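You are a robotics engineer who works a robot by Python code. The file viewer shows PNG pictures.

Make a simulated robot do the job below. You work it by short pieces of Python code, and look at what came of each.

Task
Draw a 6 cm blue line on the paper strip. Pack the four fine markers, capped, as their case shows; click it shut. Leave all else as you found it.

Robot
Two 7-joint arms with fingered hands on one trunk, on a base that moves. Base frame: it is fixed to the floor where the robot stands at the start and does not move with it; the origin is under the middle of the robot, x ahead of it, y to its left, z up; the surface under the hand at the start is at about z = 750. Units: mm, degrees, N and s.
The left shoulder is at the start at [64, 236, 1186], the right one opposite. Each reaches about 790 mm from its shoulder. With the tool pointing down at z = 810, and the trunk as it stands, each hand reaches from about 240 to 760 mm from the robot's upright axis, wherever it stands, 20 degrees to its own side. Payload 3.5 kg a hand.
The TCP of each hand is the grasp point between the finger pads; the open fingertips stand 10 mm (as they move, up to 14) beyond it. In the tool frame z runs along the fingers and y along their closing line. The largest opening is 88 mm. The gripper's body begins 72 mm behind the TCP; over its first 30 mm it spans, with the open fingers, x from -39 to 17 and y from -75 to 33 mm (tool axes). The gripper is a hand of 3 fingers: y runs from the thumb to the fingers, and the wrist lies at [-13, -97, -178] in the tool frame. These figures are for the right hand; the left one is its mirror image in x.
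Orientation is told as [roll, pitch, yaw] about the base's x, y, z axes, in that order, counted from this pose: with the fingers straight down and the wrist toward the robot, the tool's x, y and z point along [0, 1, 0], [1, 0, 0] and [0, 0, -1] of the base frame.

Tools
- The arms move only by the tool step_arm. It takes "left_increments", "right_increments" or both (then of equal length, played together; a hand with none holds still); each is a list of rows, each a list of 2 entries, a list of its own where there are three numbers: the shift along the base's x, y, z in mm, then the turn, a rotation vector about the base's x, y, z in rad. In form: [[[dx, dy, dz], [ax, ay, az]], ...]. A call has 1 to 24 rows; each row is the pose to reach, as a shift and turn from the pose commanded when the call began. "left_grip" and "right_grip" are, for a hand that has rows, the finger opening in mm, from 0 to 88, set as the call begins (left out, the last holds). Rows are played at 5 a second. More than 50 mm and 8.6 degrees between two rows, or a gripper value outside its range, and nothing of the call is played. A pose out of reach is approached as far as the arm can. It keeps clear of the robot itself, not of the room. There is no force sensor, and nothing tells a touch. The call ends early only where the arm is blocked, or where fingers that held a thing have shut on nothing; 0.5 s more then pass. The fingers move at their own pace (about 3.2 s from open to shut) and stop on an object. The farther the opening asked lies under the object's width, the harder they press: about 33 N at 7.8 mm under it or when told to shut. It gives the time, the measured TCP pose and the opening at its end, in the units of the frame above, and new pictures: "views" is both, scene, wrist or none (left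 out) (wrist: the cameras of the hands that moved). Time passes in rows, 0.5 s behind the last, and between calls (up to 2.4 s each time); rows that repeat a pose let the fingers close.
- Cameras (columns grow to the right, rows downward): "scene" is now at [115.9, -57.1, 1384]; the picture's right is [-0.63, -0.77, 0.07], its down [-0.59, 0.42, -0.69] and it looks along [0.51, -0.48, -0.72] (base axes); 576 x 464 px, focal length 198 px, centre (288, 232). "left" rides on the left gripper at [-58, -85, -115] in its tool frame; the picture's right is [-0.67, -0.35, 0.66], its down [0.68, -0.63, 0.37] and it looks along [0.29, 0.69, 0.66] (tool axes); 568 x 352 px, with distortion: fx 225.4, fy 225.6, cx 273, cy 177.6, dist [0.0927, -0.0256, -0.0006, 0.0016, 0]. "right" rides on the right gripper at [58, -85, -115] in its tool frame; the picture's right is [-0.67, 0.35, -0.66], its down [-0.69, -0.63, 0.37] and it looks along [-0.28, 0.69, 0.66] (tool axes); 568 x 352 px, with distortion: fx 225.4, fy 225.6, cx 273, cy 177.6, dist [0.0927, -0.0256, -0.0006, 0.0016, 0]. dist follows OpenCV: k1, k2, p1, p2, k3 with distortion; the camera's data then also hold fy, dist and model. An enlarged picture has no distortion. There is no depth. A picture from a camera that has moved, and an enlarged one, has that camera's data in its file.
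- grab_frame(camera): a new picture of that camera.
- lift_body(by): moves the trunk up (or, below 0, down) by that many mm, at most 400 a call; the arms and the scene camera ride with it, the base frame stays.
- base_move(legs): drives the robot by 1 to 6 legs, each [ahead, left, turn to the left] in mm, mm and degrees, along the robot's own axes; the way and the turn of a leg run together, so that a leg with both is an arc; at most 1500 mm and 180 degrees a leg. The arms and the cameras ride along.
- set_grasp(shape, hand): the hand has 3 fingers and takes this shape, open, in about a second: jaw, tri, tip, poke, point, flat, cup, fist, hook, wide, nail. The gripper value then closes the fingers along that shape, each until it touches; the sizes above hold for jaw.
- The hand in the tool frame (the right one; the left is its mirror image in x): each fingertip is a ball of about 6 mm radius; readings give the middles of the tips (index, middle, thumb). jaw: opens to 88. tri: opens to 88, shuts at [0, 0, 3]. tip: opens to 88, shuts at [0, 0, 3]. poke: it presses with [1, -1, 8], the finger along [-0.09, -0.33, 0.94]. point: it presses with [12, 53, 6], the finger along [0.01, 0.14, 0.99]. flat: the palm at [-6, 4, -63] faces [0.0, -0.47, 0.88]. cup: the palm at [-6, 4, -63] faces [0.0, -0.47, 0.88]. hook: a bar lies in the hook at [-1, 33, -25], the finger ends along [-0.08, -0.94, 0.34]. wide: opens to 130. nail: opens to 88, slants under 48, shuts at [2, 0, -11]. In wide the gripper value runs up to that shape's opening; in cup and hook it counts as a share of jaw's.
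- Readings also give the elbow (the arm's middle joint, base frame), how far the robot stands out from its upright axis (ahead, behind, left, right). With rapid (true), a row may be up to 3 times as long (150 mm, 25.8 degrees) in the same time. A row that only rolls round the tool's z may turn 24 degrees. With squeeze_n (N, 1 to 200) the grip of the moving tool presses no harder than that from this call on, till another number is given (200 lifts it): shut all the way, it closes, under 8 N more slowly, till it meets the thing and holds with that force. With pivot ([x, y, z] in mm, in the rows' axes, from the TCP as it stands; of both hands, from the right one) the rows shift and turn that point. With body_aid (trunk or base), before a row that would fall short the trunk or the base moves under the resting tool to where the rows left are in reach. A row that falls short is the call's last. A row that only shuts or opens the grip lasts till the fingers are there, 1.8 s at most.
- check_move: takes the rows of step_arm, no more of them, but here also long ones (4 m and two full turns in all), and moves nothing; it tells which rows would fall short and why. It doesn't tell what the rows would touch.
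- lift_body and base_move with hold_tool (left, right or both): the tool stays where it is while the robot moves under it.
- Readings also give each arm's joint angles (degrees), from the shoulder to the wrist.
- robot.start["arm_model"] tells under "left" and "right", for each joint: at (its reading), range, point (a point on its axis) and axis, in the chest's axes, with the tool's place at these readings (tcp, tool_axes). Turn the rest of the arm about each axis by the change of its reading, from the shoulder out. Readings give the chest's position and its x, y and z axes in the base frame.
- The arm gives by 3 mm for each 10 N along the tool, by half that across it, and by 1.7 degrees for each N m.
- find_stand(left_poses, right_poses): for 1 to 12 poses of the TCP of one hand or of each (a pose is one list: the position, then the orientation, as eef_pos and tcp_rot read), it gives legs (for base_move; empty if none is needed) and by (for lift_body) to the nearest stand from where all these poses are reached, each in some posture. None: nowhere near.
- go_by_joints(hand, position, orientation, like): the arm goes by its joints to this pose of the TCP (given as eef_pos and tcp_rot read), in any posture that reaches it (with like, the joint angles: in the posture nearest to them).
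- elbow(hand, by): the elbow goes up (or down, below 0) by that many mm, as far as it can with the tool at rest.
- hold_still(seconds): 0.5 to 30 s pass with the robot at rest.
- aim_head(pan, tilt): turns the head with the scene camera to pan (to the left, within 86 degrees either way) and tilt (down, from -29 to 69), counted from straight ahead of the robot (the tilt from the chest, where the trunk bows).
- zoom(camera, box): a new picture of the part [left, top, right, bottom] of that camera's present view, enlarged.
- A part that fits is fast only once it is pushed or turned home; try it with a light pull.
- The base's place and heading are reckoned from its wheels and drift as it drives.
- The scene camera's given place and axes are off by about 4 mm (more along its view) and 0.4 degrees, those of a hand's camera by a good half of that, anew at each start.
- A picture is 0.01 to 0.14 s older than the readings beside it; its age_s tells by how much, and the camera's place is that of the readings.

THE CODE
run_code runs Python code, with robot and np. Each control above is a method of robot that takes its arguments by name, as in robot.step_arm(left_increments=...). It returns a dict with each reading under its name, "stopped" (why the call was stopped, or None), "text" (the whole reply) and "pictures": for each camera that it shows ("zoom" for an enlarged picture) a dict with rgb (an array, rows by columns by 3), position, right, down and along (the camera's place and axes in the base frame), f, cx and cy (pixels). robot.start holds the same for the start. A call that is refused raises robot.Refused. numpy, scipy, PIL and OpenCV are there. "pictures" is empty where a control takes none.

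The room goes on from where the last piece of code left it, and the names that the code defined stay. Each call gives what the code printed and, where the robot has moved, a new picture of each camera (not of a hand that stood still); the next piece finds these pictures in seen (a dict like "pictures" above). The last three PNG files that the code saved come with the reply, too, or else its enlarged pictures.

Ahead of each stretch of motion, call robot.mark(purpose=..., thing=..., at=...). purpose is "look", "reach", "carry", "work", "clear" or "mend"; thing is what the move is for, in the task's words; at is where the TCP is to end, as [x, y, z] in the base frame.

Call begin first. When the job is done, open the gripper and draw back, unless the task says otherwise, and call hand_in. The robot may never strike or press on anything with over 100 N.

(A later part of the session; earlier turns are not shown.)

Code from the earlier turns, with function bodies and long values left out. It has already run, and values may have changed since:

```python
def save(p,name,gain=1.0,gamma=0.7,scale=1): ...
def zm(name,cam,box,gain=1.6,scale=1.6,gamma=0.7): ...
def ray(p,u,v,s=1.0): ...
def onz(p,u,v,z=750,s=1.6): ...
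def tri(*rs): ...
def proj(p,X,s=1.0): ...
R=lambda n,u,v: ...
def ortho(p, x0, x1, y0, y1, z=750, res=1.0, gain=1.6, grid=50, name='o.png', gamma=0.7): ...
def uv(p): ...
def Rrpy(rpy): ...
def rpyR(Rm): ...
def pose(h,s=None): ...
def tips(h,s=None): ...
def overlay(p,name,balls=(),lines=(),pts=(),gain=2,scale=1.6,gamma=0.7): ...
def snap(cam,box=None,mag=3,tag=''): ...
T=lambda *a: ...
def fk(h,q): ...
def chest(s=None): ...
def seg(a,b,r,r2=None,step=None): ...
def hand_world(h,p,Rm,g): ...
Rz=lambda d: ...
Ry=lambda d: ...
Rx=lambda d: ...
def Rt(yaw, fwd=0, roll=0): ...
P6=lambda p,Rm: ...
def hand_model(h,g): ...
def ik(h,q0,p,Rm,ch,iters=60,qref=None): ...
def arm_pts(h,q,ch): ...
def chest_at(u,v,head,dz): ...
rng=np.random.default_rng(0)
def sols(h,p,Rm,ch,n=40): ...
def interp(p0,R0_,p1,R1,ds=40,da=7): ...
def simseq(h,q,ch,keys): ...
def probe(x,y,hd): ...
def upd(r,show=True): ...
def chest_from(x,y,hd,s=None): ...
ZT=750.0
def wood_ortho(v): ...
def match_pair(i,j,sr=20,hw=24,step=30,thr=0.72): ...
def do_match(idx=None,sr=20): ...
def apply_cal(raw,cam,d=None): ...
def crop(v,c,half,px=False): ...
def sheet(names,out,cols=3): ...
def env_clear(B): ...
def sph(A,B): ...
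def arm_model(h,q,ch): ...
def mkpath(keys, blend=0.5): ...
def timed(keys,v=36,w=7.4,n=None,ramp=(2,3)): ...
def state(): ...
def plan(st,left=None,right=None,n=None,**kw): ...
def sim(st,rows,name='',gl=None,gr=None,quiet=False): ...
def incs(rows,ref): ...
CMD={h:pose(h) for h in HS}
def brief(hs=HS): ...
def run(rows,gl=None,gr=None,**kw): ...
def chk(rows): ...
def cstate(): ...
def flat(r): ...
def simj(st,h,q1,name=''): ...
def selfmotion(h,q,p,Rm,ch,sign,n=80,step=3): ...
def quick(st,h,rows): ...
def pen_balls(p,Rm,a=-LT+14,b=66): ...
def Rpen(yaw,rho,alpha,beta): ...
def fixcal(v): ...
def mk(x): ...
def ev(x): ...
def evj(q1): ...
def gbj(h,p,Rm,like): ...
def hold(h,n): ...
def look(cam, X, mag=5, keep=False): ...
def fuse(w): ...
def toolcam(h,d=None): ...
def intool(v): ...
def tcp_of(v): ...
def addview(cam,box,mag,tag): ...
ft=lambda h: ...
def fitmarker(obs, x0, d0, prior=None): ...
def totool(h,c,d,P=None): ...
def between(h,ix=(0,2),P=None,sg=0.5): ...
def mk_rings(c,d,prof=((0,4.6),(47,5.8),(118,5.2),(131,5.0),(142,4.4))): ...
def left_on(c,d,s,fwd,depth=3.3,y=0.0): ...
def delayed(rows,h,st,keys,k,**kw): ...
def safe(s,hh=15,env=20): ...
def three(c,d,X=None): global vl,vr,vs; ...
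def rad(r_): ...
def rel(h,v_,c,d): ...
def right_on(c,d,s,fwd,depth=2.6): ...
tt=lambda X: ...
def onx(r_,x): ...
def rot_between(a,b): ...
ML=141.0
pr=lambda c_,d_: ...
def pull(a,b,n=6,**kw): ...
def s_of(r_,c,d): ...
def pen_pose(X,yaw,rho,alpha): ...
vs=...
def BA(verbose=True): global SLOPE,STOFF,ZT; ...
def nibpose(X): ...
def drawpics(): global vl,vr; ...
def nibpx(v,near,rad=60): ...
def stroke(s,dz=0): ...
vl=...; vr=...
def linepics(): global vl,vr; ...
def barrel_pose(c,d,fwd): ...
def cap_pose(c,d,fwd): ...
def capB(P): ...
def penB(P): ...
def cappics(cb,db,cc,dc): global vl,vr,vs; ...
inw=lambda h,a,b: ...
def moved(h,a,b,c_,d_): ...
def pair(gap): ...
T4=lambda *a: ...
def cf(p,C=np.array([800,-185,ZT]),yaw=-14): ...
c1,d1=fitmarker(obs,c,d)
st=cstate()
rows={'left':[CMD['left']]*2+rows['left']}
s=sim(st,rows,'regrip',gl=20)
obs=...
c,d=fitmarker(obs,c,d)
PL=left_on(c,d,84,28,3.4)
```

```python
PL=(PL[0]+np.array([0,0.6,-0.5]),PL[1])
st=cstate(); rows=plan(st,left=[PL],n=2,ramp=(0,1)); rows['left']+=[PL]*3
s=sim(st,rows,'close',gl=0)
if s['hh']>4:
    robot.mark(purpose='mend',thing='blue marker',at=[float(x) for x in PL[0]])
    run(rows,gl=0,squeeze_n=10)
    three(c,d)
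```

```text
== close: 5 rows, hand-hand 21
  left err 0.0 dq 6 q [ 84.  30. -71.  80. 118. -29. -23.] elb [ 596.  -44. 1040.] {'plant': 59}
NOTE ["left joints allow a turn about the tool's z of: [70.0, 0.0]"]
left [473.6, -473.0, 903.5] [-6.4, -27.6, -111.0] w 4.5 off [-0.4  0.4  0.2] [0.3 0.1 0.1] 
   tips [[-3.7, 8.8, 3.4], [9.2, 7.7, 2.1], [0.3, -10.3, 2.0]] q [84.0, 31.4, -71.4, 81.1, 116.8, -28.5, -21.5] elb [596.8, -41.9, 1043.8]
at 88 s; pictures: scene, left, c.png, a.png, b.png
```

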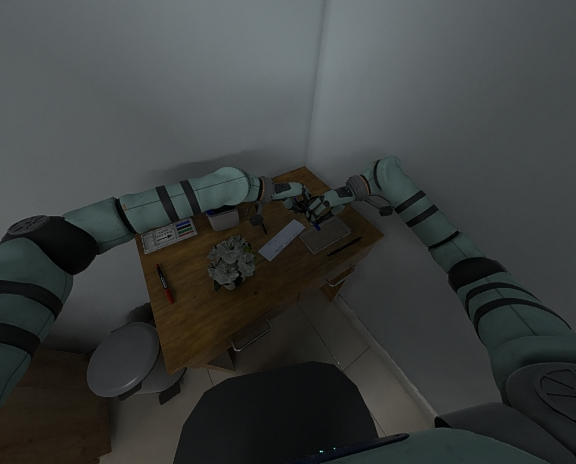

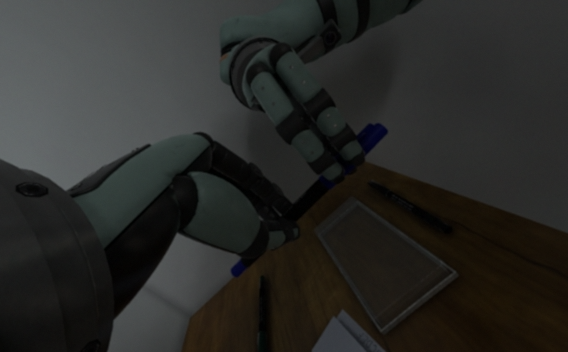

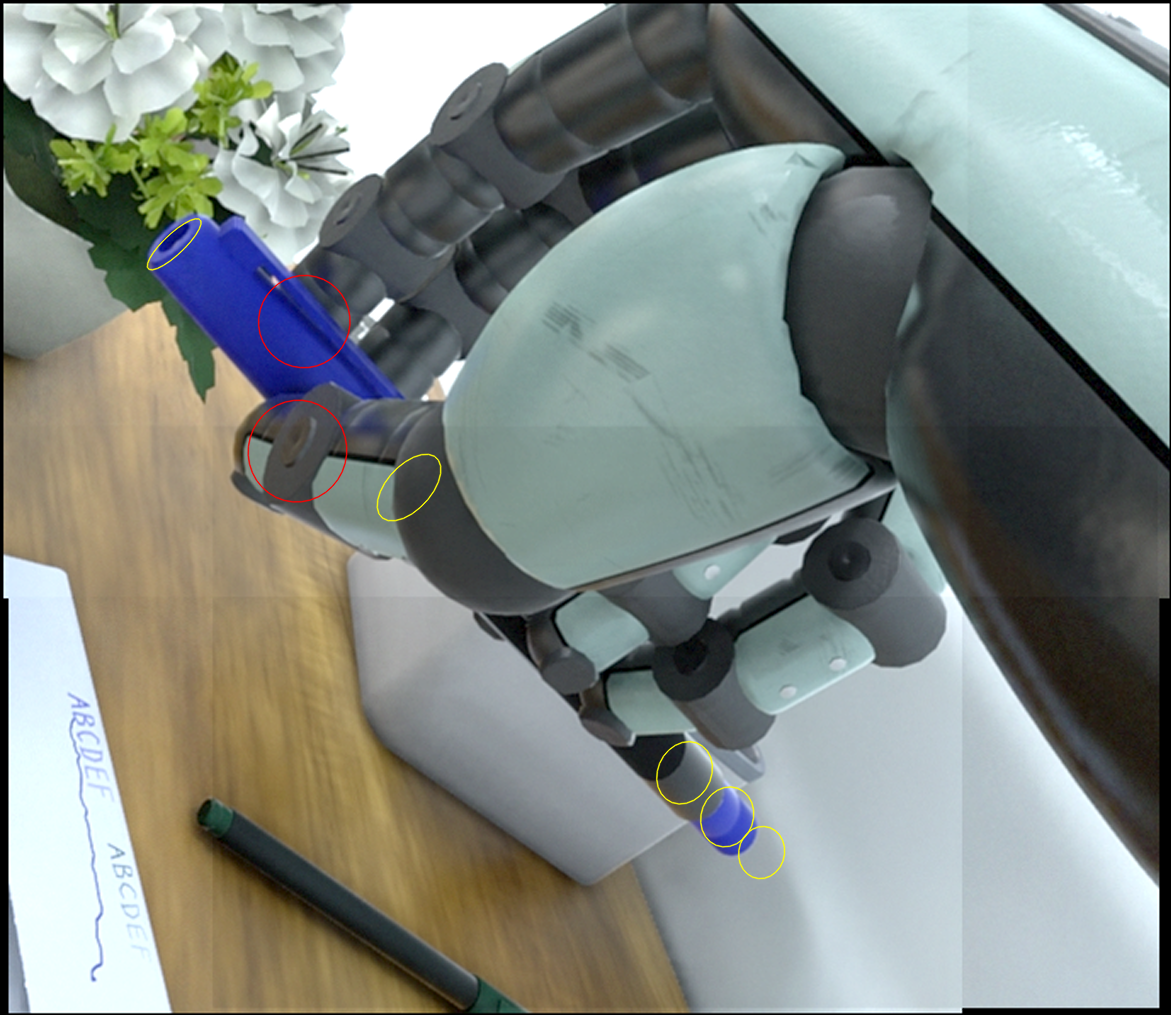

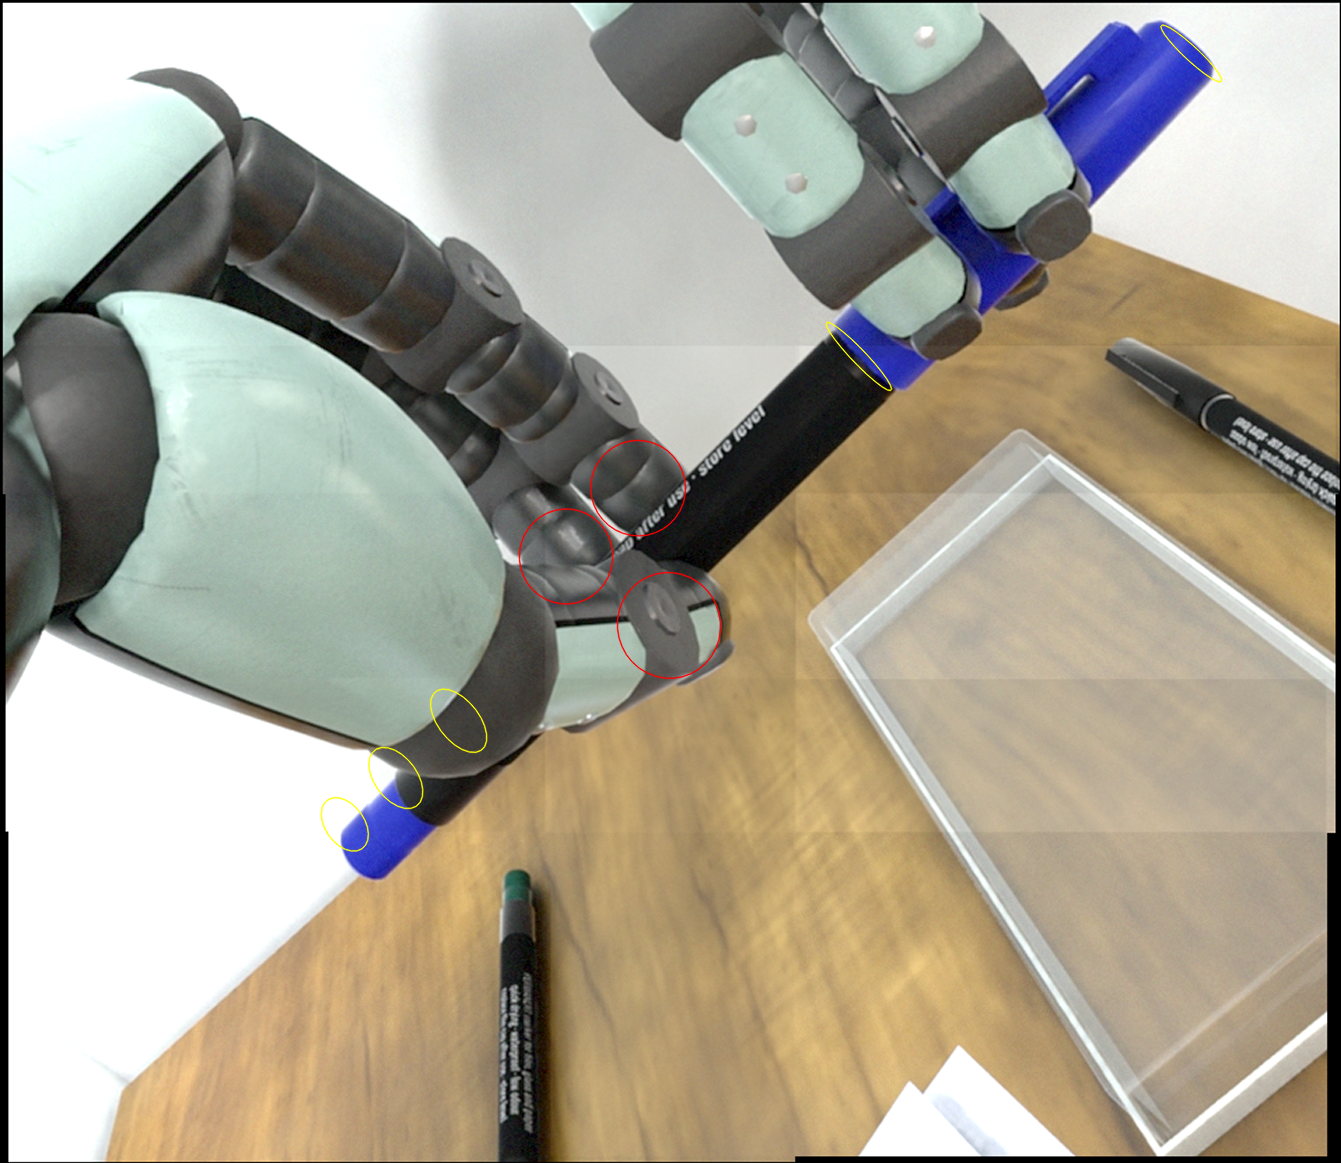

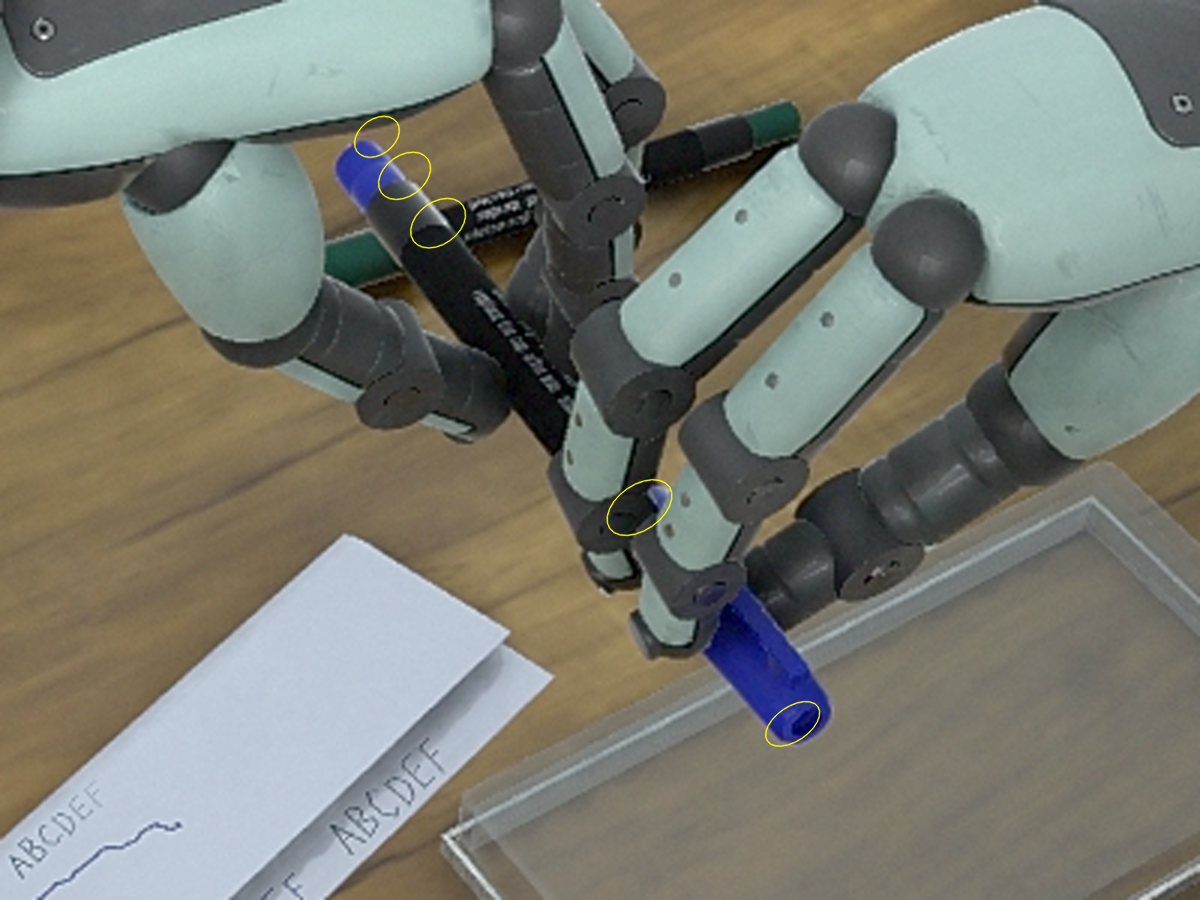

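```python
obs=[(ray(vl,1186,48,1.4),0,0.5),(ray(vl,866,356,1.4),47,0.7),(ray(vl,364,854,1.4),141,0.5),(ray(vl,770,458,1.4),None,0.5),
     (ray(vr,175,238,1.7),0,0.7),(ray(vr,731,828,1.7),141,0.7),(ray(vs,802,719,3),0,1),(ray(vs,357,160,3),141,1),(ray(vs,490,330,3),None,1)]
c,d=fitmarker(obs,c,d)
print(c,d*100)
rel('left',vl,c,d); rel('right',vr,c,d)
```

```text
fit resid 0.57
[ 396.1 -441.8  909.4] [ 92.2 -37.  -11.8]
left [-83.6   1.4   3.2] [99.9 -4.1  0. ] [(79.6, array([ 0.4, 10.6,  0.2])), (92.5, array([ 0.4, 10.1, -1.1])), (84.3, array([-0.3, -8.3, -1.2]))]
right [26.8 -0.3 -0.5] [-99.1   1.3  13.3] [(22.0, array([0.2, 7.4, 0.8])), (36.1, array([0.1, 9.2, 0.2])), (27.8, array([-0.4, -9.3, -2. ]))]
at 88 s; pictures: none, as the robot has not moved
```

```python
aB,bB=totool('left',c,d,tcp_of(vl))
v18=addview('left',[200,150,520,352],4,'cap left')
v19=addview('scene',[230,160,390,290],6,'cap scene')
do_match([18,19],10); BA()
overlay(v18,'a.png',scale=1.1,gain=4); overlay(v19,'b.png',scale=1.4,gain=2)
```

```text
scene [-2.33  3.52 -1.77 -0.28  0.03 -0.  ] [0.51 0.47 0.65 0.05 0.06 0.05]
left [ 0.59  0.44 -3.12 -0.1  -0.13 -0.11] [0.32 0.29 0.4  0.06 0.05 0.05]
right [ 0.18 -2.06  4.33  0.01 -0.13  0.09] [0.33 0.32 0.46 0.06 0.06 0.06]
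ZT 749.82 +- 0.4 slope permille [0.2 0.1] stands {0: array([-1.4, -3. , -0.4])} rms 0.29 view noise rms 0.39 matches/view [127  47   0 365 179 300]
at 88 s; pictures: a.png, b.png
```

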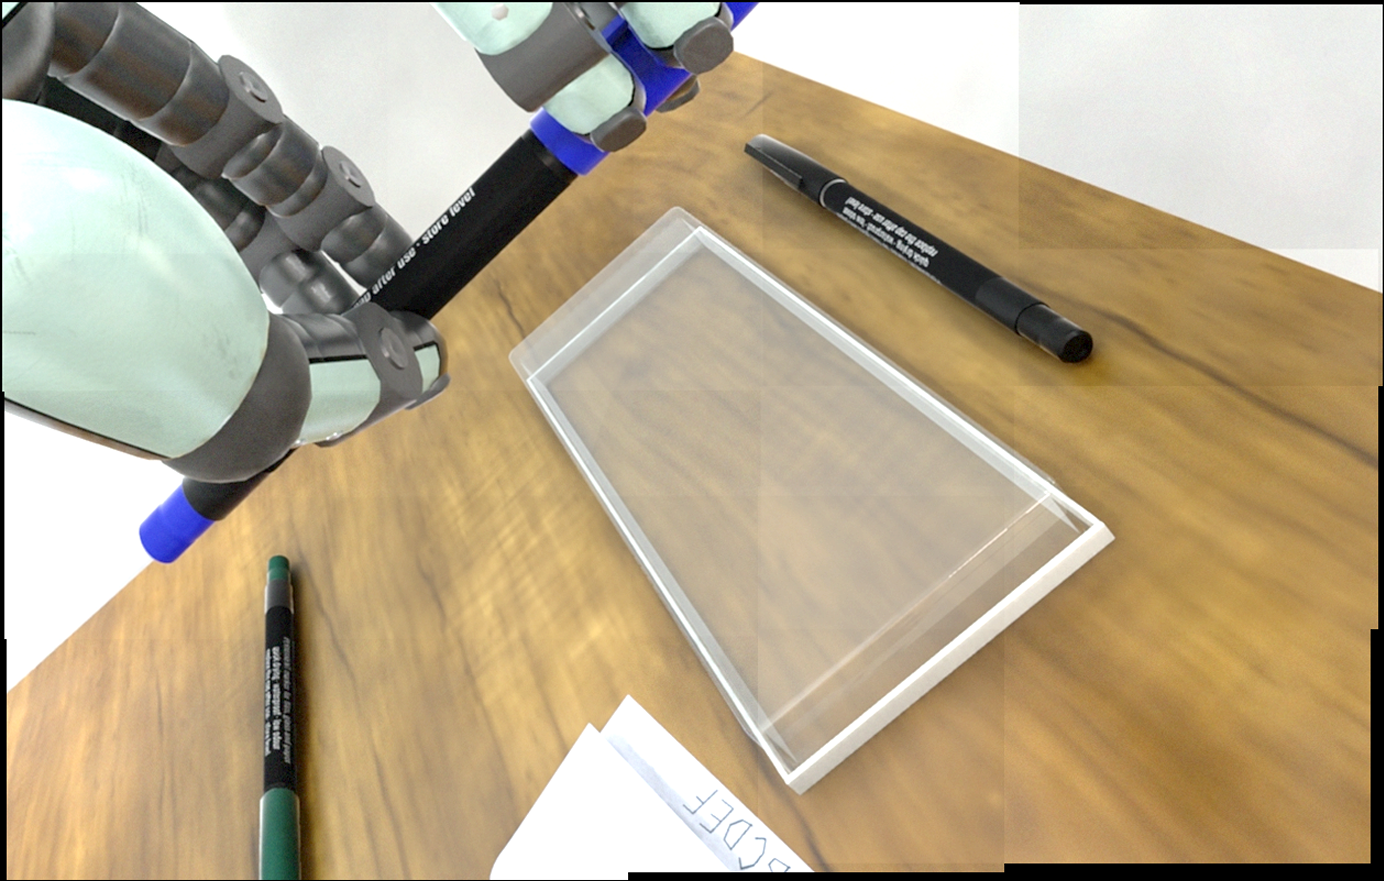

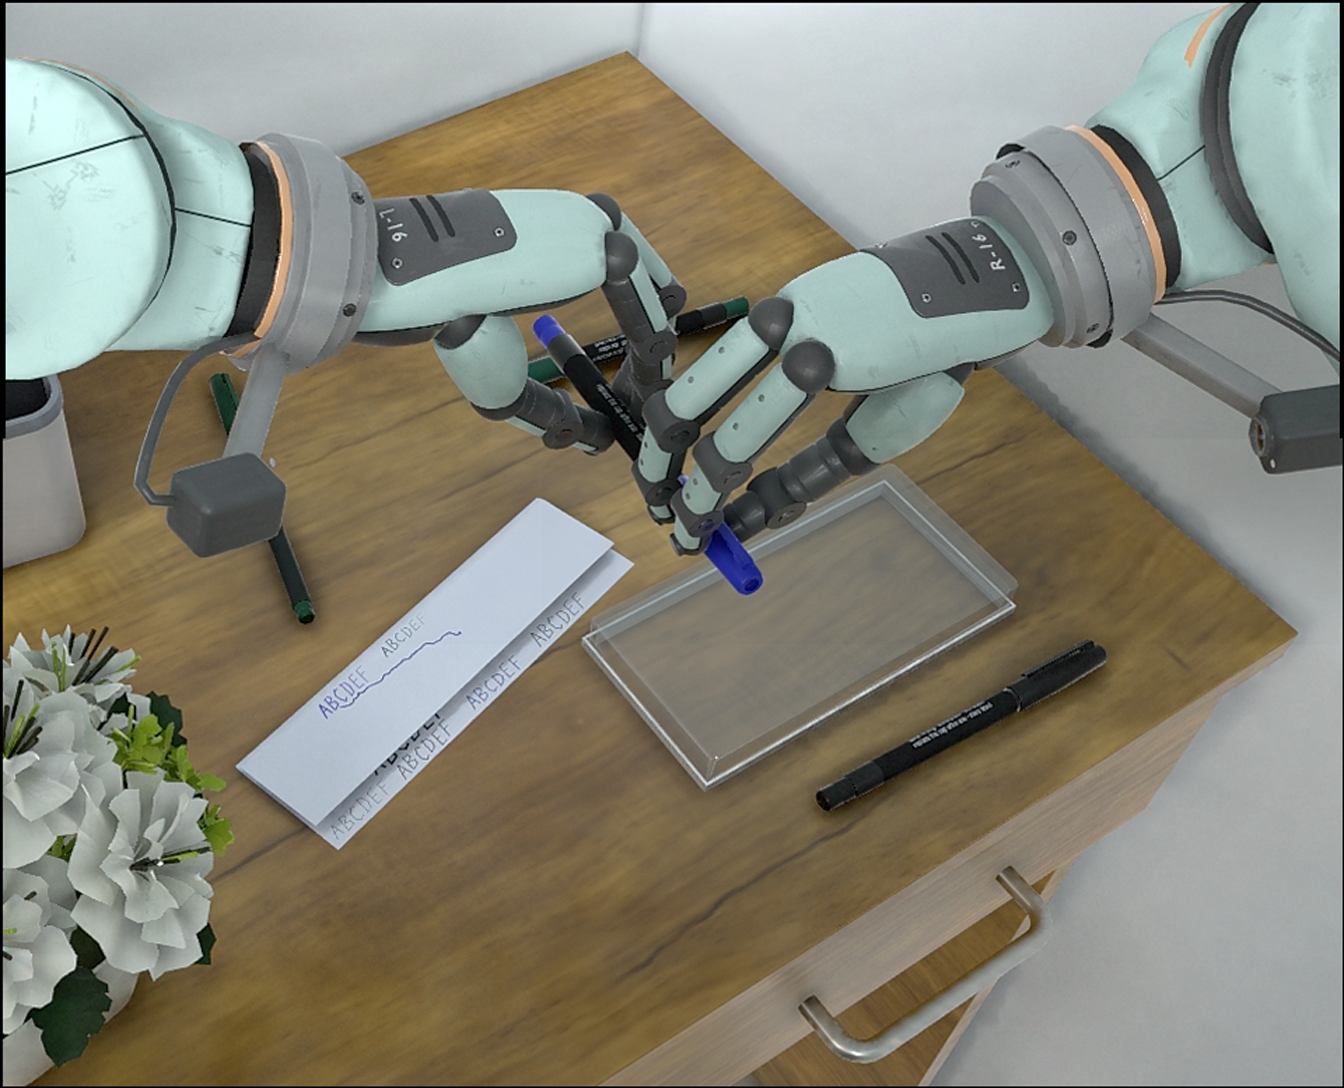

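```python
TT=lambda a,b: tri(ray(v18,*a,1.1),ray(v19,*b,1.4))
LP={'bot NL':TT((1114,537),(706,791)),'bot FL':TT((799,795),(583,645)),'band NL':TT((1103,521),(706,785)),'band FL':TT((791,781),(583,638)),
 'top NR':TT((679,207),(1018,581)),'top FR':TT((509,357),(888,463)),'top NL':TT((1051,481),(712,761)),'top FL':TT((752,738),(594,614)),
 'black tail':TT((1076,347),(824,800)),'black cap':TT((757,147),(1101,656)),'black ring':TT((833,194),(1013,697)),'green tail':TT((279,563),(745,306))}
for k,(x,e) in LP.items(): print(k,x,e)
for a,b in [('bot NL','bot FL'),('top NR','top FR'),('top NL','top FL'),('top NL','top NR'),('top FL','top FR'),('black tail','black cap')]:
    e=LP[b][0]-LP[a][0]; print(a,b,np.linalg.norm(e).round(1),np.degrees(np.arctan2(e[1],e[0])).round(1))
g1=onz(v18,279,563,ZT+4.8,1.1); g2=onz(v18,280,797,ZT+5.3,1.1); print(g1,g2,np.linalg.norm(g1-g2),onz(v19,545,369,ZT+5.3,1.4))
print(onz(v19,1016,607,ZT,1.4),onz(v19,706,791,ZT,1.4),onz(v19,583,645,ZT,1.4))
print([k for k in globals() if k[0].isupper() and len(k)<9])
```

```text
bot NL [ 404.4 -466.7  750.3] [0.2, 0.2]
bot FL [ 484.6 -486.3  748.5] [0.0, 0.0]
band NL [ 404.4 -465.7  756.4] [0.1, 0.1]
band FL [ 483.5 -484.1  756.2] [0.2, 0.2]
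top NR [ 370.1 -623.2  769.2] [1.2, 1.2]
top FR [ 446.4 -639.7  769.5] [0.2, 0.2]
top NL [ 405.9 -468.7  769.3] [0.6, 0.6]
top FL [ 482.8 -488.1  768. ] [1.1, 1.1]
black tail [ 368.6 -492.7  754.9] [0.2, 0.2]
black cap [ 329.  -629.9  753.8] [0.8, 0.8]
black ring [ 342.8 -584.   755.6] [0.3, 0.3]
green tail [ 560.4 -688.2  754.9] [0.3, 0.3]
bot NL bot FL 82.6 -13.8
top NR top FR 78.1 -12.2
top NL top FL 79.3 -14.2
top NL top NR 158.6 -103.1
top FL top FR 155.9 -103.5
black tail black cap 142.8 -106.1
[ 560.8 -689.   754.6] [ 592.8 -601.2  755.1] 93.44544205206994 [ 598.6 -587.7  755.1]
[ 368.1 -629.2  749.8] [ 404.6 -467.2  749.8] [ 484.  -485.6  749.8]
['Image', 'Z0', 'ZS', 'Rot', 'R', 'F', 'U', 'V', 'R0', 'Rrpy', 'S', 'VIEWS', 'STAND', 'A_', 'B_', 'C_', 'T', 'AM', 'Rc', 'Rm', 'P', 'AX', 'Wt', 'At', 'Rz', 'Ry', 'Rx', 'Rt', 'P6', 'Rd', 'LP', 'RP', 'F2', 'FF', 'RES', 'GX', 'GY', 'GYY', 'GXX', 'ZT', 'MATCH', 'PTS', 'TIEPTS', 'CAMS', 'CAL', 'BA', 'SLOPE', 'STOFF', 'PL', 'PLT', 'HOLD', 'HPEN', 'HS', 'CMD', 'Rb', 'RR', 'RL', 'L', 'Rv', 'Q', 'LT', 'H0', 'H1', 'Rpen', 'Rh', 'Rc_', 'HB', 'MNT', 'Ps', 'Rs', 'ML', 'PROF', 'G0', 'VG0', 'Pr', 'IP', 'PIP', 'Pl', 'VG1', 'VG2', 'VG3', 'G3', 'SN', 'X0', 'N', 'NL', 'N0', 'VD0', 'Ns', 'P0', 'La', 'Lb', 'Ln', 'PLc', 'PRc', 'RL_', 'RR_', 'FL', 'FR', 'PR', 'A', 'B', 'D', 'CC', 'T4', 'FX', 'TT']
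at 88 s; pictures: none, as the robot has not moved
```

```python
CASE=dict(c=np.array([795.3,-185.0,ZT]),yaw=-15.6)
def cw(x,y,z=0): return CASE['c']+Rz(CASE['yaw'])@np.array([x,y,z],float)
def cl(p): return Rz(CASE['yaw']).T@(np.array(p,float)-CASE['c'])
LANE=dict(blue=25.5,black=8.5,green=-8.5,red=-25.5)
def place_pose(a,b,lane,z,fwd,dy=0,dx=0):
    Rm=Rt(CASE['yaw'],fwd); dd=Rz(CASE['yaw'])@np.array([0,1,0.]); Rm=rot_between(Rm@b,dd)@Rm
    return cw(LANE[lane]+dx,-ML/2+dy,z)-Rm@a,Rm
def mkB(P,a,b): return np.array(seg(P[0]+P[1]@(a+4*b),P[0]+P[1]@(a+137*b),5.5))
def held_clear(rows,h,a,b):
    m={}
    for P in rows[h]:
        for k,x in env_clear(np.r_[mkB(P,a,b),[[0,0,3000,10]]]).items(): m[k]=min(m.get(k,1e9),x)
    print('  held',{k:round(x) for k,x in m.items() if x<100}); return m
GRN=dict(c=np.array([609.3,-556.3,ZT+5.2]),d=-np.array([0.345,0.939,0]))
BLK=dict(c=np.array([329.6,-628.6,ZT+5.2]),d=np.array([0.277,0.961,0]))
LID=dict(c=np.array([426.1,-557.4,ZT]),yaw=-12.9)
st=cstate()
PR0=CMD['right']; PL0=CMD['left']
PRa=(PR0[0]-45*PR0[1][:,2],PR0[1])
r1={'right':[PR0]*2+timed([PR0,PRa],n=4)}
s1=sim(st,r1,'release',gr=30)
Ppre=place_pose(aB,bB,'blue',55,20)
print(Ppre[0],rpyR(Ppre[1]))
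for via in [[(np.array([540,-420,965.]),Rt(-90,20)),(np.array([700,-215,960.]),Rt(-40,15))],[(np.array([560,-420,960.]),Rt(-90,20)),(np.array([720,-200,945.]),Rt(-45,15))],[(np.array([520,-420,975.]),Rt(-90,15)),(np.array([690,-180,965.]),Rt(-45,10))]]:
    r2=plan(s1,left=via+[Ppre]); s2=sim(s1,r2,'carry'); held_clear(r2,'left',aB,bB)
```

```text
== release: 6 rows, hand-hand 21
  right err 0.2 dq 2 q [  49.   51.  -18.   87.  157. -102.  -35.] elb [  80. -554.  967.] {'rwall': 44}
[ 824.2 -179.4  808.5] [  0.9 -20.  -18.1]
== carry: 18 rows, hand-hand 31
  left err 0.2 dq 38 q [ 76.  64. -87.  94.  36. -68. 120.] elb [ 632.  129. 1072.] {'plant': 63, 'holder': 63, 'bwall': 26, 'desk': 71}
  held {'plant': 78, 'holder': 8, 'bwall': 52}
== carry: 18 rows, hand-hand 33
  left err 0.2 dq 28 q [ 76.  64. -86.  94.  36. -69. 120.] elb [ 632.  130. 1070.] {'plant': 62, 'holder': 61, 'bwall': 26, 'desk': 71}
  held {'plant': 74, 'holder': 15, 'bwall': 52}
== carry: 19 rows, hand-hand 29
  left err 0.2 dq 32 q [ 85.  64. -99.  94.  37. -66. 127.] elb [ 636.  115. 1097.] {'plant': 65, 'holder': 67, 'bwall': 26, 'desk': 71}
  held {'plant': 61, 'holder': 22, 'bwall': 52}
at 88 s; pictures: none, as the robot has not moved
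```

```python
print([j['range'] for j in robot.start['arm_model']['left']['joints']] if 'joints' in robot.start['arm_model']['left'] else robot.start['arm_model']['left'])
def qpath(st,rows,h):
    q=st['q'][h]; out=[]
    for P in rows[h]:
        q,e=ik(h,q,*P,st['ch']); out.append(q)
    return np.array(out)
print(qpath(s1,r2,'left').round(0))
```

```text
{'at': [78.79, -15.75, -7.34, 82.64, 61.81, -163.7, 104.83], 'range': [[-66.0, 170.0], [-23.0, 147.0], [-147.0, 147.0], [2.0, 144.0], [-164.0, 164.0], [-164.0, 164.0], [-172.0, 172.0]], 'point': [[37.3, 175.6, 0.6], [56.8, 238.3, 15.8], [131.2, 195.7, -12.5], [308.4, 84.8, -52.3], [352.3, 31.6, 14.4], [396.4, -55.7, 182.4], [434.3, -55.8, 142.5]], 'axis': [[0.0004, -0.956, -0.2934], [0.1923, -0.2878, 0.9382], [-0.8238, 0.4722, 0.3137], [-0.5535, -0.7896, -0.265], [-0.227, 0.4492, -0.8641], [-0.9515, 0.2208, -0.2141], [-0.6883, 0.0025, 0.7255]], 'slides': [False, False, False, False, False, False, False], 'tcp': [512.8, -68.9, 16.7], 'tool_axes': [[-0.0001, 1.0, -0.0035], [0.9936, 0.0005, 0.1131], [0.1131, -0.0035, -0.9936]]}
[[ 87.  33. -75.  82. 114. -26. -16.]
 [ 95.  37. -84.  87. 105. -19.  -1.]
 [109.  41. -98.  94.  84. -14.  31.]
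 [110.  45. -96.  99.  73. -24.  51.]
 [110.  50. -94. 105.  69. -32.  62.]
 [110.  55. -94. 110.  67. -39.  69.]
 [110.  60. -94. 114.  67. -43.  75.]
 [110.  65. -95. 117.  66. -47.  80.]
 [109.  70. -96. 120.  66. -50.  83.]
 [108.  74. -97. 122.  65. -52.  87.]
 [107.  77. -97. 122.  63. -55.  90.]
 [105.  80. -98. 122.  60. -57.  95.]
 [101.  80. -99. 120.  56. -59. 101.]
 [ 98.  78. -99. 116.  51. -61. 107.]
 [ 94.  75. -99. 111.  45. -62. 114.]
 [ 90.  71. -99. 105.  41. -64. 119.]
 [ 87.  67. -99. 100.  39. -65. 123.]
 [ 85.  65. -99.  96.  37. -66. 126.]
 [ 85.  64. -99.  94.  37. -66. 127.]]
at 88 s; pictures: none, as the robot has not moved
```

```python
import time
def pathcost(st,h,keys,held=None,g=None,want=None,**kw):
    rows=plan(st,**{h:keys},**kw); s=sim(st,rows,quiet=True,**({'gl' if h=='left' else 'gr':g} if g is not None else {}))
    Q=np.r_[[st['q'][h]],qpath(st,rows,h)]; dq=np.abs(np.diff(Q,axis=0)).max()
    m=dict(s['mins'][h])
    if held is not None:
        for P in rows[h]:
            for k,x in env_clear(np.r_[held(P),[[0,0,3000,10]]]).items(): m[k]=min(m[k],x)
    want=want or dict(plant=45,holder=45)
    cost=len(rows[h])+0.25*max(0,dq-12)+sum(0.6*max(0,w-m[k]) for k,w in want.items())+5*max(0,s['err'][h]-0.5)+0.5*max(0,25-s['hh'])
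    cost+=0.004*sum(np.linalg.norm(a[0]-b[0]) for a,b in zip(rows[h][1:],rows[h][:-1]))
    return cost,rows,s,dq,m
def optvia(st,h,x0,end,held=None,g=None,pre=[],T_=25,sg=(20,20,15,8,6,5),**kw):
    mk=lambda x:pre+[(r[:3].copy(),Rt(*r[3:])) for r in x]+end
    x=np.array(x0,float); best=pathcost(st,h,mk(x),held,g,**kw); t0=time.time(); n=0
    while time.time()-t0<T_:
        y=x+rng.normal(size=x.shape)*np.array(sg)*rng.choice([0.4,1])*(rng.random(x.shape)<0.5); r=pathcost(st,h,mk(y),held,g,**kw); n+=1
        if r[0]<best[0]: x,best=y,r
    print('tries',n,'cost',round(best[0],1),'rows',len(best[1][h]),'dq',round(best[3]),{k:round(v) for k,v in best[4].items() if v<90},'\n',x.round(0)); return mk(x)
Ppre=place_pose(aB,bB,'blue',50,20,dx=-6)
KL=optvia(s1,'left',[[560,-420,960,-90,25,0],[720,-170,945,-45,15,0]],[Ppre],held=lambda P:mkB(P,aB,bB),T_=40)
r2=plan(s1,left=KL); s2=sim(s1,r2,'carry'); print(qpath(s1,r2,'left').round(0))
```

```text
tries 404 cost 21.2 rows 19 dq 11 {'plant': 48, 'holder': 46, 'bwall': 32, 'desk': 66} 
 [[ 532. -438.  968. -116.   19.   -3.]
 [ 750. -147.  920.  -48.    9.   -4.]]
== carry: 19 rows, hand-hand 32
  left err 0.1 dq 11 q [ 75.  64. -85.  95.  36. -70. 121.] elb [ 631.  132. 1066.] {'plant': 65, 'holder': 61, 'bwall': 32, 'desk': 66}
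[[ 85.  32. -71.  80. 119. -31. -22.]
 [ 87.  34. -70.  80. 122. -36. -21.]
 [ 89.  38. -70.  82. 124. -40. -19.]
 [ 91.  45. -73.  87. 121. -38. -13.]
 [ 93.  51. -77.  92. 117. -35.  -5.]
 [ 94.  57. -81.  97. 111. -32.   3.]
 [ 96.  63. -85. 102. 104. -29.  13.]
 [ 98.  68. -89. 106.  95. -27.  23.]
 [ 98.  73. -91. 108.  87. -27.  35.]
 [ 97.  77. -92. 111.  79. -29.  45.]
 [ 95.  80. -92. 112.  72. -32.  56.]
 [ 93.  83. -91. 112.  65. -35.  65.]
 [ 89.  84. -90. 112.  59. -39.  75.]
 [ 86.  83. -89. 111.  52. -44.  86.]
 [ 82.  80. -87. 109.  46. -51.  97.]
 [ 79.  74. -86. 105.  40. -59. 108.]
 [ 77.  69. -86. 100.  37. -64. 115.]
 [ 75.  66. -85.  97.  36. -68. 119.]
 [ 75.  64. -85.  95.  36. -70. 121.]]
at 88 s; pictures: none, as the robot has not moved
```

```python
st=cstate()
PRa=(PR0[0]-45*PR0[1][:,2]+8*PR0[1][:,0],PR0[1])
r1={'right':[PR0]*2+timed([PR0,PRa],n=4)}
s1=sim(st,r1,'release',gr=40)
s1b=dict(s1); s1b['g']=dict(s1['g'],right=88); sim(s1b,{'right':[PRa]},'open'); print(sph(hand_world('right',*PRa,88),mkB(CMD['left'],aB,bB)))
if chk(r1):
    robot.mark(purpose='clear',thing='blue marker cap',at=[float(x) for x in PRa[0]])
    run(r1,gr=40)
    three(c,d)
```

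```text
== release: 6 rows, hand-hand 21
  right err 0.1 dq 2 q [  48.   52.  -17.   89.  157. -101.  -35.] elb [  73. -555.  966.] {'rwall': 46}
== open: 1 rows, hand-hand 35
  right err 0.1 dq 0 q [  48.   52.  -17.   89.  157. -101.  -35.] elb [  73. -555.  966.] {'rwall': 46}
52.43683705309658
every row is in reach
NOTE ["right joints allow a turn about the tool's z of: [170.0, -10.0]"]
right [401.8, -471.5, 946.5] [0.8, -32.6, 62.9] w 39.4 off [-1.5  0.8  1.7] [ 0.2 -0.3 -0.1] 
   tips [[4.5, 26.3, 3.1], [-10.5, 26.0, 2.1], [-0.9, -25.9, 2.8]] q [47.1, 51.9, -16.9, 90.1, 156.2, -100.4, -34.9] elb [67.3, -555.9, 965.2]
at 91 s; pictures: scene, right, c.png, a.png, b.png
```

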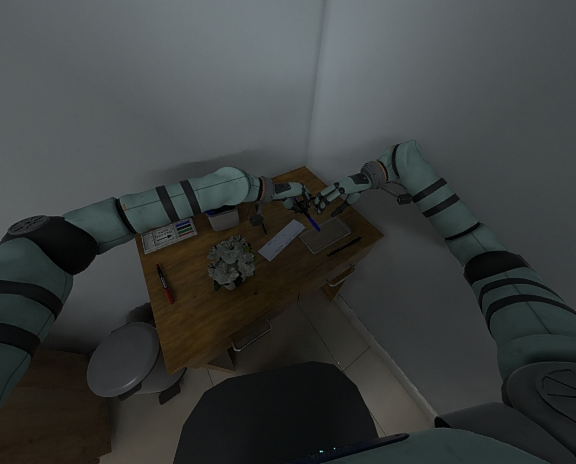

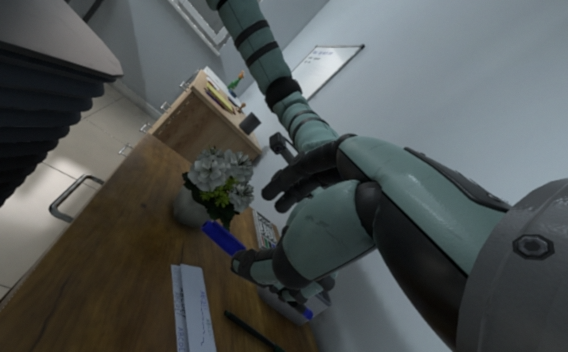

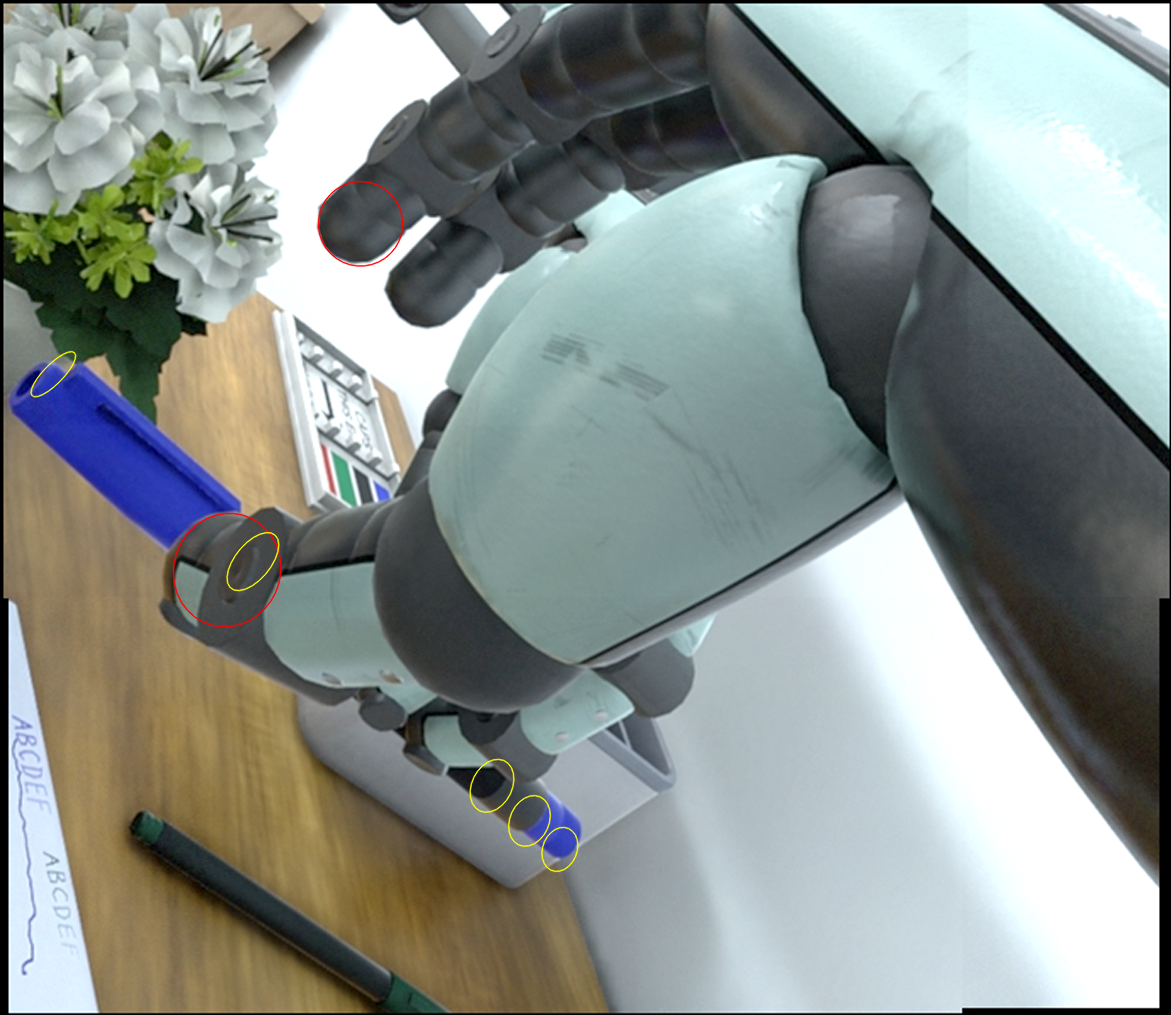

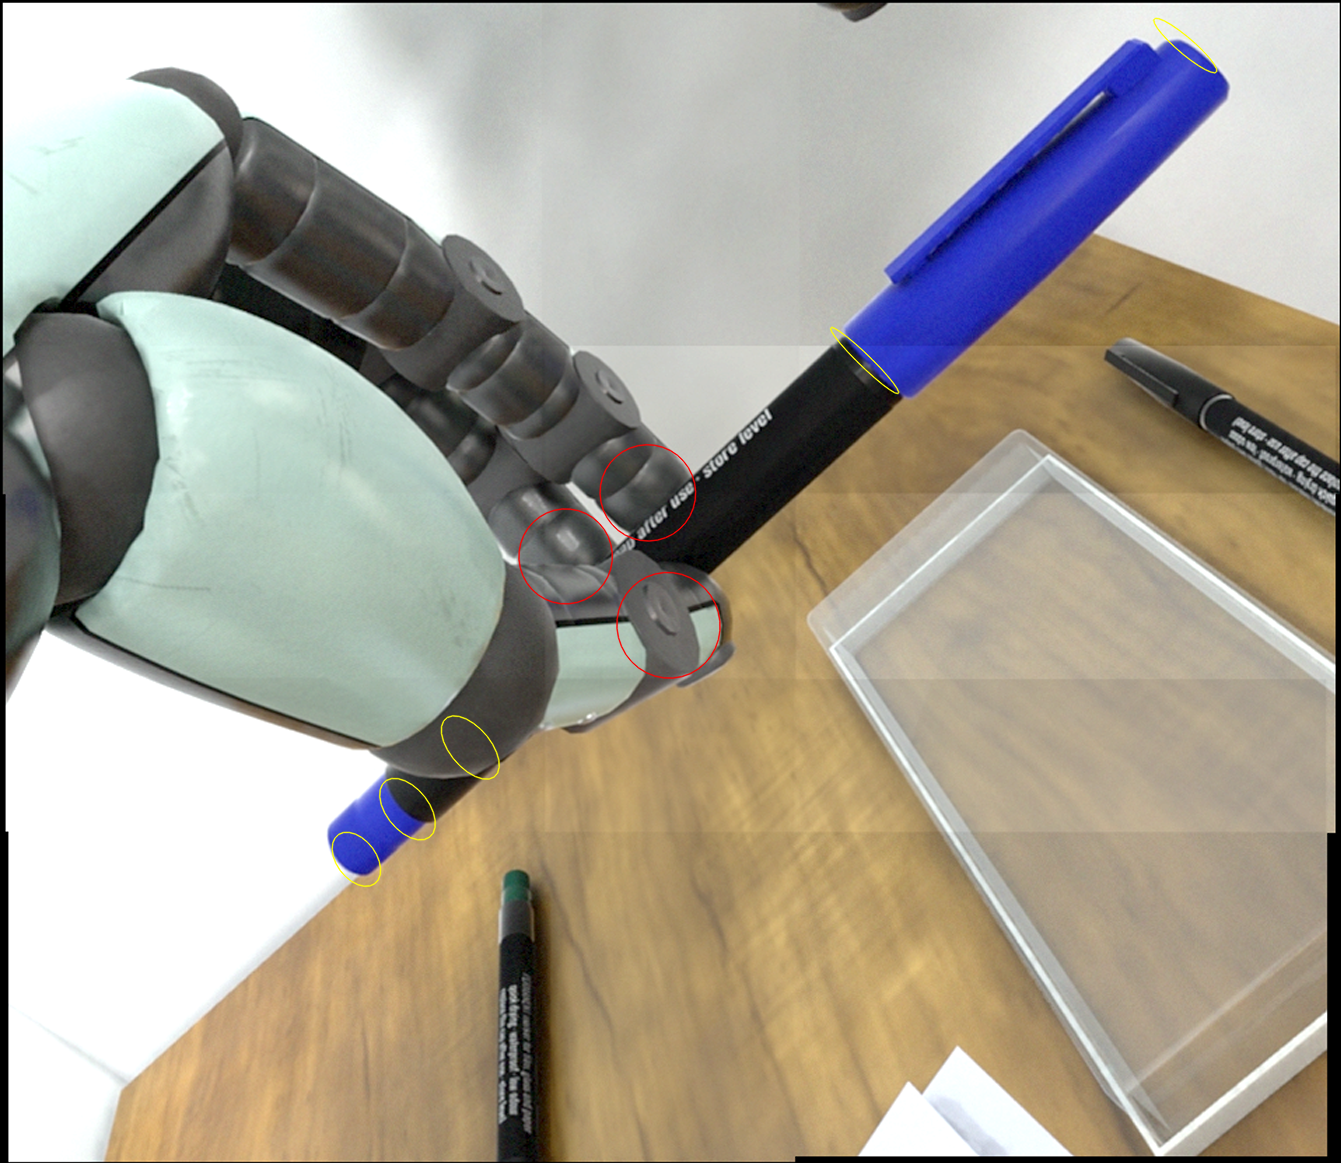

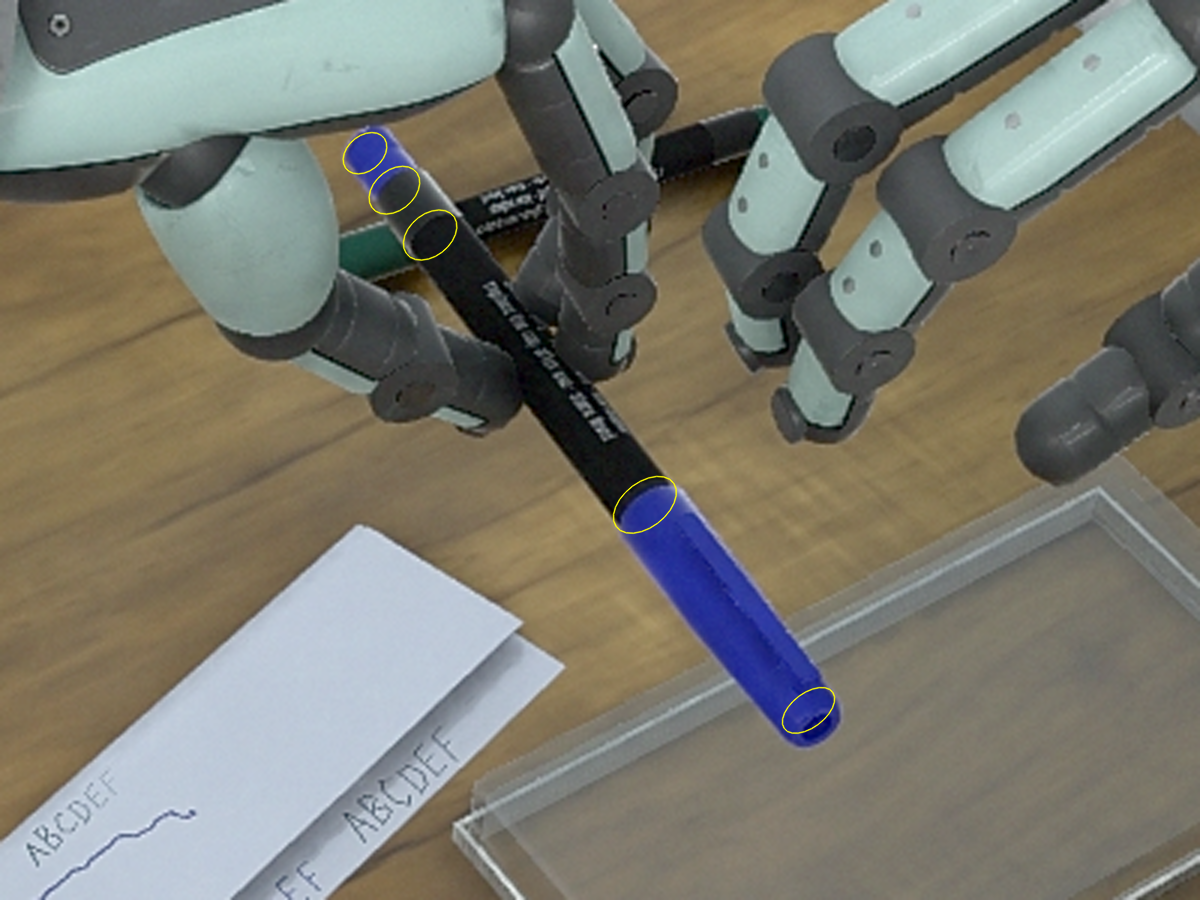

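```python
obs=[(ray(vl,1199,67,1.4),0,0.5),(ray(vl,872,365,1.4),47,0.7),(ray(vl,351,850,1.4),141,0.5),(ray(vl,778,462,1.4),None,0.5),
     (ray(vr,36,385,1.7),0,0.7),(ray(vr,563,838,1.7),141,0.7),(ray(vs,815,724,3),0,1),(ray(vs,368,143,3),141,1),(ray(vs,570,408,3),None,1)]
c,d=fitmarker(obs,c,d)
aB,bB=rel('left',vl,c,d)
def nail_pose(h,M,s,z,flip=False,ty=0.0,tx=2.5):
    # z straight down, tool x along the marker; flip: tool +x toward the tail
    ex=M['d']*(1 if flip else -1); yaw=np.degrees(np.arctan2(-ex[0],ex[1])); Rm=Rt(yaw)
    p=M['c']+s*M['d']-Rm@np.array([tx if h=='right' else -tx,ty,0]); p[2]=z; return p,Rm
Pg=nail_pose('right',GRN,43,785); print(Pg[0],rpyR(Pg[1]))
st=cstate(); st['g']['right']=88
Ppre=place_pose(aB,bB,'blue',50,20,dx=-6); KL[-1]=Ppre
r2=plan(st,left=KL,n=21)
for k in (2,3,4):
    for via in ([(np.array([450,-560,900.]),Rt(20,15))],[(np.array([500,-570,870.]),Rt(5,10))]):
        rr=delayed(r2,'right',st,via+[Pg],k); s2=sim(st,rr,f'k{k}',gr=22); print(len(rr['right']),min(sph(hand_world('right',*P,60),mkB(Q,aB,bB)) for P,Q in zip(rr['right'],rr['left'])))
held_clear(r2,'left',aB,bB)
```

```text
fit resid 1.13
left [-83.5   0.5   6.2] [99.9 -3.2 -3.5] [(78.7, array([0.3, 9.2, 0. ])), (92.5, array([ 0.3, 10.1, -0.9])), (84.2, array([-0.3, -8.2, -1.3]))]
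[ 593.6 -599.   785. ] [  0.    0.  -20.2]
== k2: 21 rows, hand-hand 38
  left err 0.2 dq 10 q [ 73.  65. -84.  96.  34. -68. 121.] elb [ 630.  137. 1064.] {'plant': 64, 'holder': 62, 'bwall': 32, 'desk': 66}
  right err 0.1 dq 7 q [ 68.  30. -40.  52.  65. -63.  29.] elb [ 222. -501.  977.] {'rwall': 42, 'desk': 51}
21 25.945084155249912
== k2: 21 rows, hand-hand 38
  left err 0.2 dq 10 q [ 73.  65. -84.  96.  34. -68. 121.] elb [ 630.  137. 1064.] {'plant': 64, 'holder': 62, 'bwall': 32, 'desk': 66}
  right err 0.1 dq 8 q [ 68.  30. -40.  52.  65. -63.  29.] elb [ 222. -501.  978.] {'rwall': 46, 'desk': 51}
21 25.945084155249912
== k3: 21 rows, hand-hand 38
  left err 0.2 dq 10 q [ 73.  65. -84.  96.  34. -68. 121.] elb [ 630.  137. 1064.] {'plant': 64, 'holder': 62, 'bwall': 32, 'desk': 66}
  right err 0.1 dq 7 q [ 68.  30. -40.  52.  65. -63.  29.] elb [ 222. -501.  977.] {'rwall': 42, 'desk': 51}
21 25.945084155249912
== k3: 21 rows, hand-hand 38
  left err 0.2 dq 10 q [ 73.  65. -84.  96.  34. -68. 121.] elb [ 630.  137. 1064.] {'plant': 64, 'holder': 62, 'bwall': 32, 'desk': 66}
  right err 0.1 dq 8 q [ 68.  30. -40.  52.  65. -63.  29.] elb [ 222. -502.  978.] {'rwall': 46, 'desk': 51}
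21 25.945084155249912
== k4: 21 rows, hand-hand 38
  left err 0.2 dq 10 q [ 73.  65. -84.  96.  34. -68. 121.] elb [ 630.  137. 1064.] {'plant': 64, 'holder': 62, 'bwall': 32, 'desk': 66}
  right err 0.1 dq 8 q [ 68.  30. -40.  52.  65. -63.  29.] elb [ 222. -501.  978.] {'rwall': 42, 'desk': 51}
21 25.945084155249912
== k4: 21 rows, hand-hand 38
  left err 0.2 dq 10 q [ 73.  65. -84.  96.  34. -68. 121.] elb [ 630.  137. 1064.] {'plant': 64, 'holder': 62, 'bwall': 32, 'desk': 66}
  right err 0.1 dq 8 q [ 68.  30. -40.  52.  65. -63.  29.] elb [ 222. -502.  978.] {'rwall': 46, 'desk': 51}
21 25.945084155249912
  held {'plant': 46, 'holder': 47, 'bwall': 58}
at 91 s; pictures: none, as the robot has not moved
```

```python
rr=delayed(r2,'right',st,[(np.array([490,-570,880.]),Rt(8,10)),Pg],3); s2=sim(st,rr,'go',gr=22)
mm=min(sph(hand_world('right',*P,max(22,88-4*i)),mkB(Q,aB,bB)) for i,(P,Q) in enumerate(zip(rr['right'],rr['left']))); print(mm)
if mm>15 and safe(s2) and chk(rr):
    robot.mark(purpose='reach',thing='green marker',at=[float(x) for x in Pg[0]])
    upd(robot.set_grasp(shape='nail',hand='right'),False); brief(['right'])
    robot.mark(purpose='carry',thing='blue marker',at=[float(x) for x in Ppre[0]])
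    run(rr,gr=22)
```

```text
== go: 21 rows, hand-hand 38
  left err 0.2 dq 10 q [ 73.  65. -84.  96.  34. -68. 121.] elb [ 630.  137. 1064.] {'plant': 64, 'holder': 62, 'bwall': 32, 'desk': 66}
  right err 0.1 dq 8 q [ 69.  30. -40.  52.  65. -63.  29.] elb [ 222. -502.  979.] {'rwall': 45, 'desk': 51}
23.150578053361247
every row is in reach
right [401.7, -471.2, 946.4] [0.9, -32.6, 62.9] w 83.3 off [-1.6  1.1  1.6] [ 0.2 -0.3 -0. ] 
   tips [[0.0, 49.5, 2.1], [-8.6, -3.4, -37.3], [0.4, -49.4, 1.0]] q [47.1, 51.9, -16.9, 90.1, 156.2, -100.4, -34.9] elb [67.7, -555.9, 967.1]
NOTE ["left joints allow a turn about the tool's z of: [160.0, -60.0]", "right joints allow a turn about the tool's z of: [70.0, -30.0]"]
left [819.4, -177.2, 803.1] [-1.6, -19.8, -17.6] w 4.6 off [ 1.   0.7 -0.5] [-0.2  0.3 -0.1] 
   tips [[-6.0, 7.3, 2.7], [10.2, 8.2, 4.3], [0.3, -10.3, 2.0]] q [72.3, 65.4, -82.7, 96.4, 34.1, -67.8, 120.9] elb [625.5, 142.5, 1067.9]
right [593.1, -598.8, 786.1] [-0.2, -0.3, -20.1] w 22.1 off [-0.5  0.2  1.1] [-0.3 -0.2  0.1] 
   tips [[1.5, 17.8, -10.7], [-7.7, -4.0, -39.7], [1.7, -18.3, -12.3]] q [67.6, 30.4, -40.0, 54.8, 64.2, -63.9, 30.5] elb [214.6, -503.4, 976.6]
at 97 s; pictures: scene, right, left
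```

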